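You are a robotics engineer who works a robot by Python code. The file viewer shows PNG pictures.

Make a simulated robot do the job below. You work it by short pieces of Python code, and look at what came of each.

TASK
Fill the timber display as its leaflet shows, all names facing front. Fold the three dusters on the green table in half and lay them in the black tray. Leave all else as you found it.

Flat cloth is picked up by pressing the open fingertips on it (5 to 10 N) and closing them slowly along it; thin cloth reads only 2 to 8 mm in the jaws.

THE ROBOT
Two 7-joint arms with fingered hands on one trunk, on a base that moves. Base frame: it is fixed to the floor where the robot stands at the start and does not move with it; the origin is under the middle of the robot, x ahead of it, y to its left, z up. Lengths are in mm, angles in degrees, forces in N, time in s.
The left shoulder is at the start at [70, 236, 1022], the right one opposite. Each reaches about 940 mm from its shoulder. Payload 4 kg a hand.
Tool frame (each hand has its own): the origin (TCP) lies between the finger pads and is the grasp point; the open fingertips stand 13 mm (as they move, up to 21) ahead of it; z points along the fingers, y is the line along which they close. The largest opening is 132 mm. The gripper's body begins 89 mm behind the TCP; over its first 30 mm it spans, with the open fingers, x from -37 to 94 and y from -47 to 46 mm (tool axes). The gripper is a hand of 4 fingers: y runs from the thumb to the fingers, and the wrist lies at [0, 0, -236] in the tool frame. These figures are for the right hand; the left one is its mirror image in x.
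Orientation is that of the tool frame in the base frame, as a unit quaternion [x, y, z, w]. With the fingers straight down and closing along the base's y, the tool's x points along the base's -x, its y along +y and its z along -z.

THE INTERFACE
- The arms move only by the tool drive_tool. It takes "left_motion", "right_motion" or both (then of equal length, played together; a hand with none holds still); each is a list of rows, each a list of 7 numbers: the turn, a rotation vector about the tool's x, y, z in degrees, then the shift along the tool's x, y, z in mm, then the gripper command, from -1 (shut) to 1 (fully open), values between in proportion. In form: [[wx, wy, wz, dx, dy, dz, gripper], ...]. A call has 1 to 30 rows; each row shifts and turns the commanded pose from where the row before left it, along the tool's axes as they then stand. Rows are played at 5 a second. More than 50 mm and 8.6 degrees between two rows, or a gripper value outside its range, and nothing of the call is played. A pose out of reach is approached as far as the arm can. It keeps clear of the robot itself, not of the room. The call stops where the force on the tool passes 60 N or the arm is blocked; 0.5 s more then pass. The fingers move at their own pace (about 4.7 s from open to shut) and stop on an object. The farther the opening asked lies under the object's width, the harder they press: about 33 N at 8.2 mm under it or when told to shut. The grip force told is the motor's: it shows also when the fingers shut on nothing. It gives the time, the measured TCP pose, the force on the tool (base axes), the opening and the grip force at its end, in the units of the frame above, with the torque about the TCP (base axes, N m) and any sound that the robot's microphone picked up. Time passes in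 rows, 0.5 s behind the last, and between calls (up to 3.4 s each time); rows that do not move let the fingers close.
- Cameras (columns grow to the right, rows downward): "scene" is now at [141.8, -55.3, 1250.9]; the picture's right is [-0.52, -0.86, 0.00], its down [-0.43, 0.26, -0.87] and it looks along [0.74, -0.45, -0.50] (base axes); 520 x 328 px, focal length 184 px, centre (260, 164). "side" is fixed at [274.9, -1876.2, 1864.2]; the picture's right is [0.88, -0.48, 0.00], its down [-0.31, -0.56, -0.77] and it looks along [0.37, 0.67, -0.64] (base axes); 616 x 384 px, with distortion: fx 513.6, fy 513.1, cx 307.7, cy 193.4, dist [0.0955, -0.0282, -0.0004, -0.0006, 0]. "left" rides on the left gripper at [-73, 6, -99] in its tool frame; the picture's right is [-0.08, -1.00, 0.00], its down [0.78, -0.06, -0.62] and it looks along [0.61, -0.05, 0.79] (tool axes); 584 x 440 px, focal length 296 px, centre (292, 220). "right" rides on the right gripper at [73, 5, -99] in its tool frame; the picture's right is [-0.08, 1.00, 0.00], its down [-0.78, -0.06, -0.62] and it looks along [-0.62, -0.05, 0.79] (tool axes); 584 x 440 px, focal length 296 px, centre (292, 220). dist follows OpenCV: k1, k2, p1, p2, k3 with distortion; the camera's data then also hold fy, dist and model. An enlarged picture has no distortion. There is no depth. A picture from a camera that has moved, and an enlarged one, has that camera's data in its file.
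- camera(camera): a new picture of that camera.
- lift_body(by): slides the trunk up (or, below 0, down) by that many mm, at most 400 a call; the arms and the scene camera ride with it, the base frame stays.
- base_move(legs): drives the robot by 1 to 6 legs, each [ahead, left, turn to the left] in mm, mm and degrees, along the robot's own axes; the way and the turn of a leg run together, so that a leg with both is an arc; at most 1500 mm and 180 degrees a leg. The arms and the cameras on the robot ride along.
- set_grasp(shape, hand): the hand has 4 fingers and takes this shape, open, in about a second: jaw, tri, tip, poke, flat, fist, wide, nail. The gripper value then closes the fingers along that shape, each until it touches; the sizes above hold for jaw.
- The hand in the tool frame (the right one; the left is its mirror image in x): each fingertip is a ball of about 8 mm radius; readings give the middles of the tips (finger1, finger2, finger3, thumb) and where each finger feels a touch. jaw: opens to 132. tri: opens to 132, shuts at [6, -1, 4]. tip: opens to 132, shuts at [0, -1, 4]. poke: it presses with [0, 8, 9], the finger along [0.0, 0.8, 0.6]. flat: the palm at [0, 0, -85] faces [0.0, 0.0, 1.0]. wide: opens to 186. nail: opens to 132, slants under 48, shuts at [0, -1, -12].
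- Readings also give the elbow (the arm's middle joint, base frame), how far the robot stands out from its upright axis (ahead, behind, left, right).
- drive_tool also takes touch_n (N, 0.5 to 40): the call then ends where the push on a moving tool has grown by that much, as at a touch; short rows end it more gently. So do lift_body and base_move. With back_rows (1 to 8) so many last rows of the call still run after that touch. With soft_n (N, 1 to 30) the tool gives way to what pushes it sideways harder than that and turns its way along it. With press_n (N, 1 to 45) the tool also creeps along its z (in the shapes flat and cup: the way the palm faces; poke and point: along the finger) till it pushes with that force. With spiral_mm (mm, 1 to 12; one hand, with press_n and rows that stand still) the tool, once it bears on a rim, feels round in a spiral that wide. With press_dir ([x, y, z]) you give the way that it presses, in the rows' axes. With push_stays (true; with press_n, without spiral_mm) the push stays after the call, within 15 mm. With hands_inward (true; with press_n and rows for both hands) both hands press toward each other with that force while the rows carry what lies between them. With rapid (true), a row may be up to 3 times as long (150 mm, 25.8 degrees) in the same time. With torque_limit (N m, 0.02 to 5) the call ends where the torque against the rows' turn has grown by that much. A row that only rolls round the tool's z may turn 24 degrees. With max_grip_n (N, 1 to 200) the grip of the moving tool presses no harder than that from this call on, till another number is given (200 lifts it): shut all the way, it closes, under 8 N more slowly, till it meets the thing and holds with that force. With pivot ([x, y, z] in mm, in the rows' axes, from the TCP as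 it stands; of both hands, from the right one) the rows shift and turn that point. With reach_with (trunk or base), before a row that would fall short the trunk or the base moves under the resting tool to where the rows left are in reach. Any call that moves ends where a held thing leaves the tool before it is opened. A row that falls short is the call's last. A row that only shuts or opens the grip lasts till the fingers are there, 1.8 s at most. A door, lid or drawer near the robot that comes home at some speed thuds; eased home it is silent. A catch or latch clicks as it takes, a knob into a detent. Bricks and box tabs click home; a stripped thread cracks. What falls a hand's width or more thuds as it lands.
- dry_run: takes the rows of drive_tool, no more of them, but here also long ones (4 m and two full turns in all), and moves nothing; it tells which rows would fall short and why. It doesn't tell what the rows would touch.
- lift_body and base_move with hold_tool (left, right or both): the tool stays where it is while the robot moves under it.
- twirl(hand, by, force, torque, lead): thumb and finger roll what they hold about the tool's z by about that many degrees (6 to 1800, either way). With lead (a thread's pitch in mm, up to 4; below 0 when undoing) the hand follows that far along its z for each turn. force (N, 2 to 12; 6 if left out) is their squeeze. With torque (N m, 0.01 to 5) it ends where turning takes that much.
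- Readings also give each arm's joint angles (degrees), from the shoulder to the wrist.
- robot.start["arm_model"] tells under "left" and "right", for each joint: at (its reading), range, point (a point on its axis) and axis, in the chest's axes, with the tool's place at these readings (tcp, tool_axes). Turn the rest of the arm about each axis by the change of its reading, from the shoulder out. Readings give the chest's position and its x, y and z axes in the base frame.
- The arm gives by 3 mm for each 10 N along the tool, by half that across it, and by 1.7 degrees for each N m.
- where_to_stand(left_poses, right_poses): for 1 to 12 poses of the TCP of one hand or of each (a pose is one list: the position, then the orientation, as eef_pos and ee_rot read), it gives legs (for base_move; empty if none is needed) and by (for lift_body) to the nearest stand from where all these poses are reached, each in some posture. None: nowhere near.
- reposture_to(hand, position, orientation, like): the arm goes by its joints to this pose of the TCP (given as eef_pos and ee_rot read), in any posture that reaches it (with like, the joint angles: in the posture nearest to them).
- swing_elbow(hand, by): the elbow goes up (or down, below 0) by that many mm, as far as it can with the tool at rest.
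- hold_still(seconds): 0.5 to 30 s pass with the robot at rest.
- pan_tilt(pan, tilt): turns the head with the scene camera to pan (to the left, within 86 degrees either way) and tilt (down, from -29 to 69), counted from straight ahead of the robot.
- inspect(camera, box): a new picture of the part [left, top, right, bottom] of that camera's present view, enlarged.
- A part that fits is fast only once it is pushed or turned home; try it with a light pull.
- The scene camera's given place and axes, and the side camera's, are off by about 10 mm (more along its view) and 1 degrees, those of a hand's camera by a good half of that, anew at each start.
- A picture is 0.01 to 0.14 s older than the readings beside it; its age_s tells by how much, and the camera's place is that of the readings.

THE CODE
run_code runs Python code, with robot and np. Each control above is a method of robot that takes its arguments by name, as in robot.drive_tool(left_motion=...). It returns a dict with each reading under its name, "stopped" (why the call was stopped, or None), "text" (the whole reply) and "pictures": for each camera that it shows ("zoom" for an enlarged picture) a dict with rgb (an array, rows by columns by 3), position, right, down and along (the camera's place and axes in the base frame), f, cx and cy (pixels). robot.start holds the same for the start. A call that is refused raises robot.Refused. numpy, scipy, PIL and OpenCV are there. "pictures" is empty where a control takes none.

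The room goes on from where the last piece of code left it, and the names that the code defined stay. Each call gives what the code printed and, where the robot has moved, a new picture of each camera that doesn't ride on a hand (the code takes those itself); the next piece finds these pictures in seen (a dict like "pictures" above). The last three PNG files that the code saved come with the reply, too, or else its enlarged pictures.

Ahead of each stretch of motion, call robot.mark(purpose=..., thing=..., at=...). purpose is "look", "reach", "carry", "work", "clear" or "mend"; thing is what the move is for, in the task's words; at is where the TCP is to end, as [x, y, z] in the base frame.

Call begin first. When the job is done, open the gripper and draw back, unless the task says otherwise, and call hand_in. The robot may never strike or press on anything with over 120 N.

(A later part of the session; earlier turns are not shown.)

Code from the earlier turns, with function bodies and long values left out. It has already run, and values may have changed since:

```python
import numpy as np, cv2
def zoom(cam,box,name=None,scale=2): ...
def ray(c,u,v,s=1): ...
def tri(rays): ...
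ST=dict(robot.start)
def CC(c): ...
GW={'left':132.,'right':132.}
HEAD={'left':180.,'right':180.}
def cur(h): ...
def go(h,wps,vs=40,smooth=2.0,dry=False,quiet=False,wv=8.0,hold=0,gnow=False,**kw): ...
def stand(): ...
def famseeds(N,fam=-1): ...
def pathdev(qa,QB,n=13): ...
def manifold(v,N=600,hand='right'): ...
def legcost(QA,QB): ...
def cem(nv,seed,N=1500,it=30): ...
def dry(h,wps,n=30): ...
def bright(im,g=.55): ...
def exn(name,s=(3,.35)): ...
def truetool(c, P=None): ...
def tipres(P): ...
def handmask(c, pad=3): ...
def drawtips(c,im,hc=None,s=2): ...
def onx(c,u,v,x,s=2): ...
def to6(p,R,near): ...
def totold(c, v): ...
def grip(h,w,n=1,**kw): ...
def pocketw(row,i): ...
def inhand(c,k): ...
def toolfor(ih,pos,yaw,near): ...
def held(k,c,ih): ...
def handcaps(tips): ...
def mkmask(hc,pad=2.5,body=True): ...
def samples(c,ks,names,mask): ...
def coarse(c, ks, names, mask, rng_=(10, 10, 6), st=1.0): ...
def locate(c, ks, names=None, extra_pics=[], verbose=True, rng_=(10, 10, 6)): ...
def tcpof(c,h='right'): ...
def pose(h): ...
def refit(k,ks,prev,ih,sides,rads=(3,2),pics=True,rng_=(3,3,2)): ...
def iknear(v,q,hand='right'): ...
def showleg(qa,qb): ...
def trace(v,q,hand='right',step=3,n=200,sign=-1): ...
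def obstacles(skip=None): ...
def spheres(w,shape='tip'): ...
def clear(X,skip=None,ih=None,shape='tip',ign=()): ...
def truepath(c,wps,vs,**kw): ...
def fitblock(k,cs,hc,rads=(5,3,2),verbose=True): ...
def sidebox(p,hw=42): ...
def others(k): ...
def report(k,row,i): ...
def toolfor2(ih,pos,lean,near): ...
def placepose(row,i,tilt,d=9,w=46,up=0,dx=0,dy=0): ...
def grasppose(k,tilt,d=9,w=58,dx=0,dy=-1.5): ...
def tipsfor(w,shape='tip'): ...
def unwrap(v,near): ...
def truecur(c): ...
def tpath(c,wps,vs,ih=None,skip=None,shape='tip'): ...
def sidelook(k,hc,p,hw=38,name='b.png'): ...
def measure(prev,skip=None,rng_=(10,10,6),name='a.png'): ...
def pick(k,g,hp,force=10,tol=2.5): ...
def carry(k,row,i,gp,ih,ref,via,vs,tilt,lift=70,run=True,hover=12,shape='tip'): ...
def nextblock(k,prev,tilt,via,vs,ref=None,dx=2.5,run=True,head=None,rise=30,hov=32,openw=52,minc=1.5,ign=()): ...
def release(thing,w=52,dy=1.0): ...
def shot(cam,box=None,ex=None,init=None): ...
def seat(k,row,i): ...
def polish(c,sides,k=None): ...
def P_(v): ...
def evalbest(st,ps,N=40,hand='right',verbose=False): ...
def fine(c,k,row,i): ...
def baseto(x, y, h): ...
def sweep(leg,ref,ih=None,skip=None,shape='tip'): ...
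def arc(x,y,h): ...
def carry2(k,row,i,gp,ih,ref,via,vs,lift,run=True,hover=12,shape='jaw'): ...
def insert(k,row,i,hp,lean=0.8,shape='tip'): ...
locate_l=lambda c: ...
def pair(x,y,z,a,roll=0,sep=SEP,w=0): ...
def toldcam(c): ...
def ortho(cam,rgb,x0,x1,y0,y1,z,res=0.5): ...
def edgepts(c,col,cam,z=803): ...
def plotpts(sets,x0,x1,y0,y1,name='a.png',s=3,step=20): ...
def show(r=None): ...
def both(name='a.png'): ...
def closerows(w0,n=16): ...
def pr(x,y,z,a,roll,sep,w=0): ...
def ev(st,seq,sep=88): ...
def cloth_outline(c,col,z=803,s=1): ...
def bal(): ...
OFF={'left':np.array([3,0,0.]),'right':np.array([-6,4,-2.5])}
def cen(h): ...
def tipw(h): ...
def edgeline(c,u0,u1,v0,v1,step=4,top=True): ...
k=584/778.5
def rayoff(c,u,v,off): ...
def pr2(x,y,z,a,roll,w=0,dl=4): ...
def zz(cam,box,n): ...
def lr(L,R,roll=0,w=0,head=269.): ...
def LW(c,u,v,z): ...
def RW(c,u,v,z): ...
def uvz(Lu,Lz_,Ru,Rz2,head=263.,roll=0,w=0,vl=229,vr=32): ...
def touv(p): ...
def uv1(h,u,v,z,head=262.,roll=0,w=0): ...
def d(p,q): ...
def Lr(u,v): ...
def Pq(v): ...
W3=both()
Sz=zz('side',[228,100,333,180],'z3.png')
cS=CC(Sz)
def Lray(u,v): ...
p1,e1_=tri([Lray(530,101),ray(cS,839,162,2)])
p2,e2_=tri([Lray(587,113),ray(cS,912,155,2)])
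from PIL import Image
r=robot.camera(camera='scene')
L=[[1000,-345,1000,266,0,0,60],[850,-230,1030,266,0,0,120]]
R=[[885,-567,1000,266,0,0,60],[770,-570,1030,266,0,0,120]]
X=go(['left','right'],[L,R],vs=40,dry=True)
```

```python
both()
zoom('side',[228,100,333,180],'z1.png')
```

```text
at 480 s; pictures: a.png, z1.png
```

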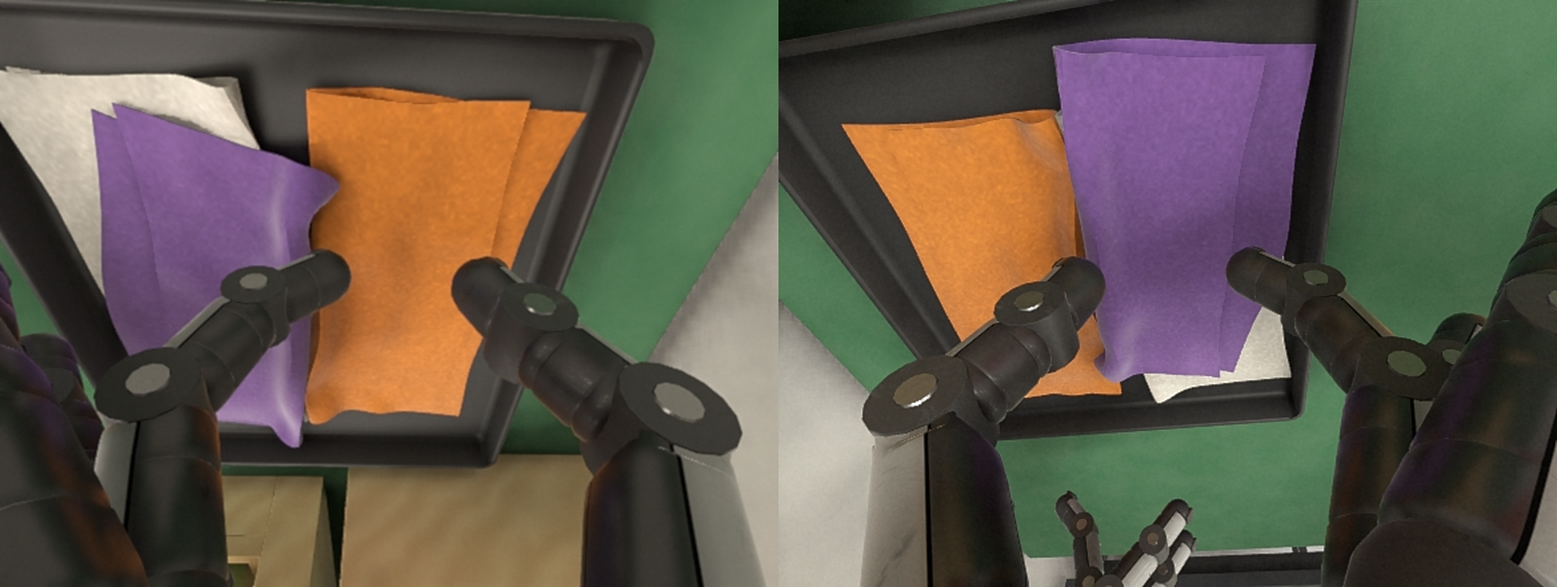

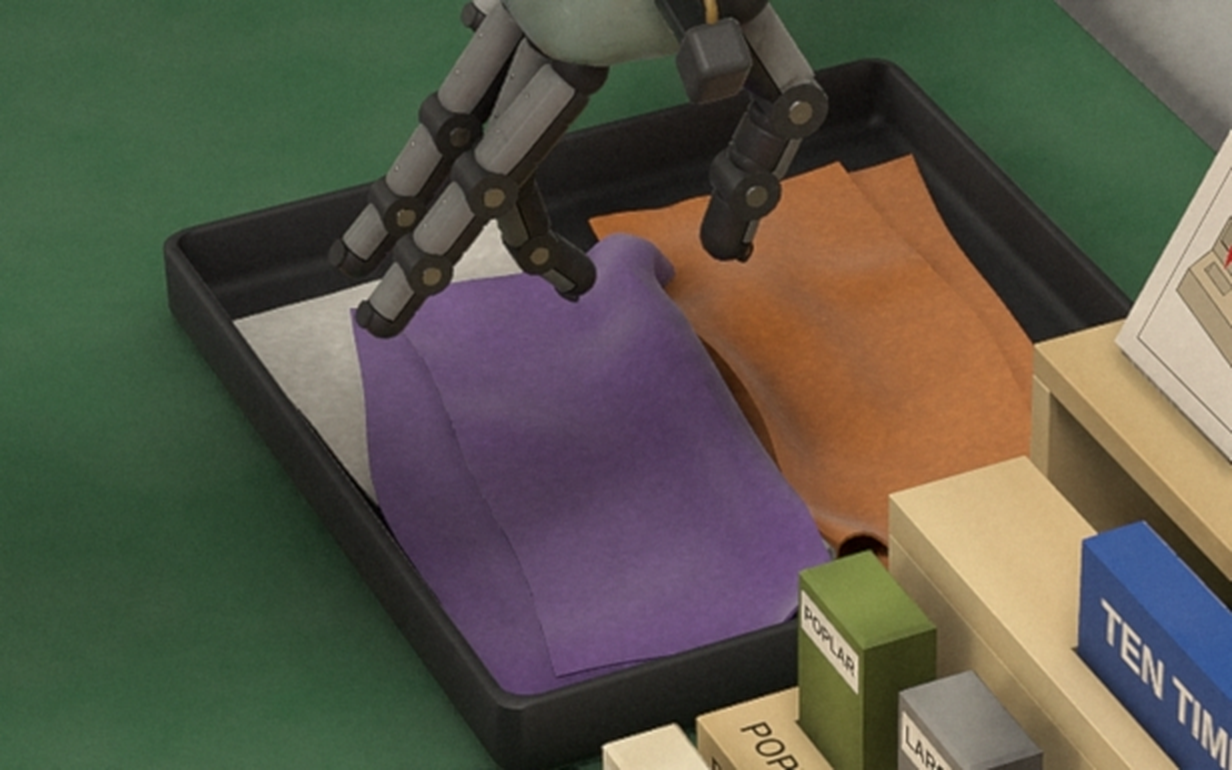

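```python
robot.mark(purpose='clear',thing='the dusters in the black tray',at=[850,-230,1030])
L=[[1000,-345,1000,266,0,0,66],[850,-230,1030,266,0,0,130]]
R=[[885,-567,1000,266,0,0,66],[770,-570,1030,266,0,0,130]]
r=go(['left','right'],[L,R],vs=30,hold=3)
print(r['text'][:1200])
```

```text
left t 484.3 rows 15 stop: None | at [ 850.5 -228.6 1029.7  266.1   -0.1   -0. ] err [ 0.5  1.4 -0.3  0.1 -0.1 -0. ] F [0.3, 0.2, 0.1] w 129.3 gf 0.0 q [ 102.   56. -115.  137.  -74.   -6.    6.]
right t 484.3 rows 15 stop: None | at [ 769.1 -571.1 1029.5  266.    -0.    -0.2] err [-0.9 -1.1 -0.5  0.  -0.  -0.2] F [-0.2, 0.5, 0.2] w 131.4 gf 0.0 q [ 101.   28. -113.  122.  -70.   -0.  -16.]
time_s: 484.3
left_eef_pos: [850.6, -227.7, 1029.6]
left_ee_rot: [-0.683, 0.731, -0.002, -0.001]
left_ft_force: [0.3, 0.2, 0.1]
left_mean force: [0.32, 0.25, 0.08]
left_moment: [-0.03, 0.06, 0.01]
left_grip_width: 129.3
left_gripper_force: 0.0
left_shape: tip
left_fingertips: [[-23.6, 101.9, -11.8], [0.1, 72.1, 5.5], [22.6, 101.9, -11.7], [-0.5, -74.0, 4.1]]
left_joint angles: [102.0, 55.5, -115.2, 136.6, -74.4, -6.5, 6.5]
left_elbow: [881.0, 42.0, 1423.0]
right_eef_pos: [768.9, -571.1, 1029.4]
right_ee_rot: [-0.682, 0.731, 0.001, -0.002]
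right_ft_force: [-0.2, 0.5, 0.2]
right_mean force: [-0.13, 0.16, 0.16]
right_moment: [-0.08, -0.04, 0.0]
right_grip_width: 131.4
right_gripper_force: 0.0
right_shape: tip
right_fingertips: [[23.0, 103.0, -11.6], [0.0, 72.9, 5.7], [-22.9, 96.8, -7.3], [-0.1, -75.4, 4.4]]
right_joint angles: [101.3, 27.5, -112.6, 121.8, -70.2, -0.5, -15.5]
right_elbow: [650.1, -807.8, 1442.2]
left joints allow a turn about the tool's z of: [180.0, -160.0]
right joints allow a turn about the tool's z of: [190.0, -160.0]
trunk travel left (down, up): [-869.0, 71.0]
robot x, y, heading: [425.8, -319.7, -21.7]
stands out: [500.0, 290.0, 580.0, 440.0]
chest position: [43
at 484 s; pictures: scene, side
```

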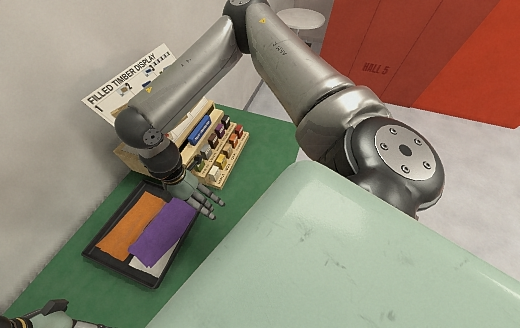

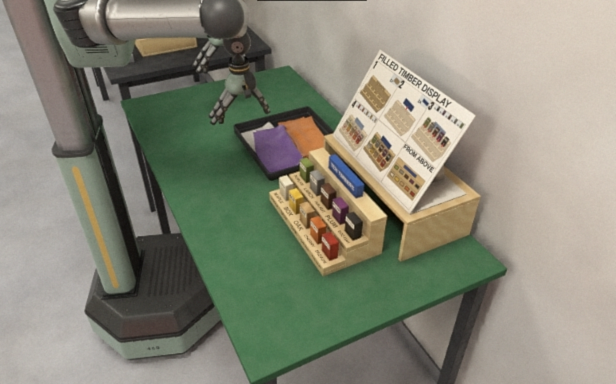

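```python
zoom('side',[228,100,333,180],'z1.png')
zoom('side',[260,140,400,280],'z2.png')
zoom('side',[325,45,485,220],'z3.png')
```

```text
at 484 s; pictures: z1.png, z2.png, z3.png
```

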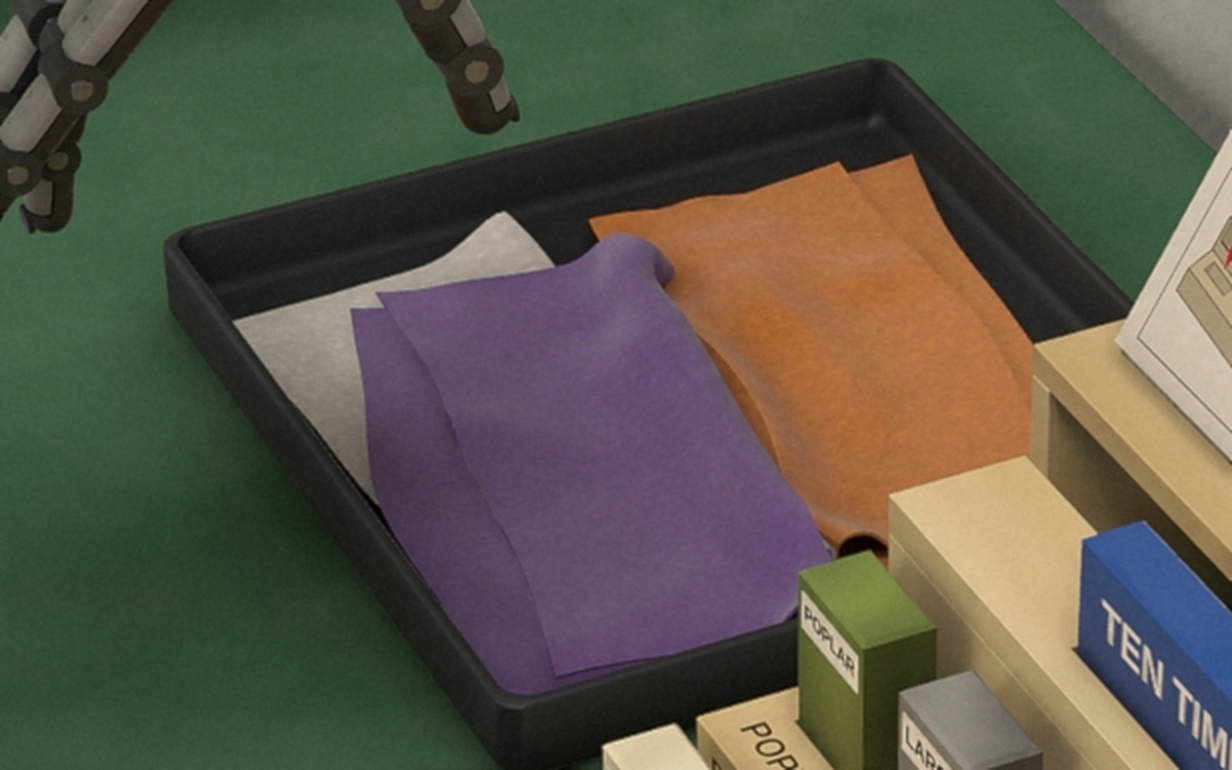

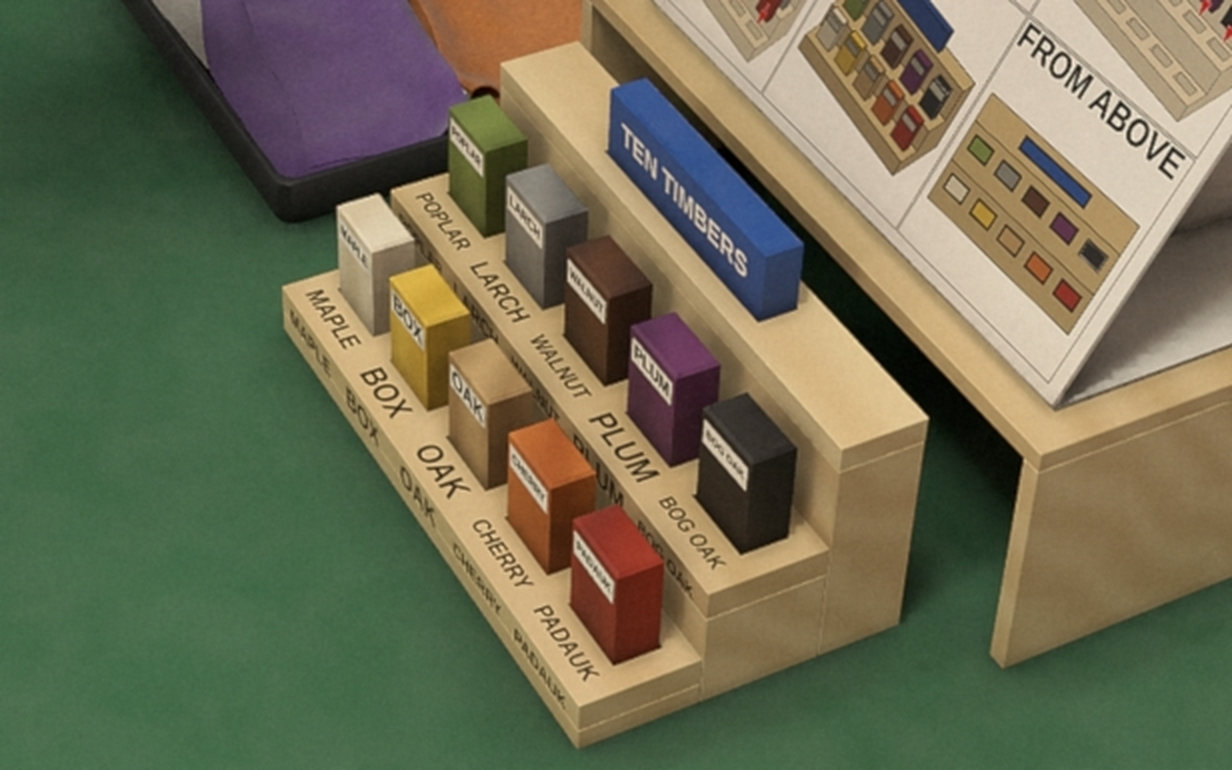

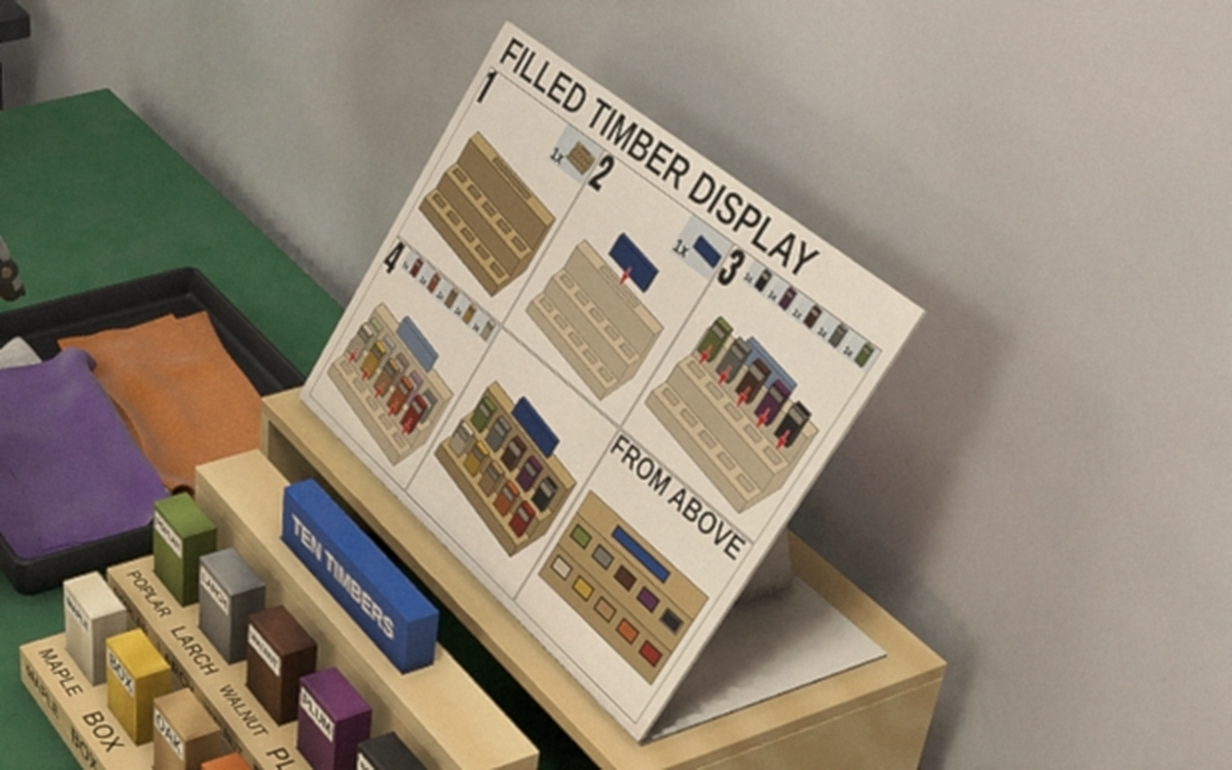

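Request:
hand_in()

```text
Handed in.
```

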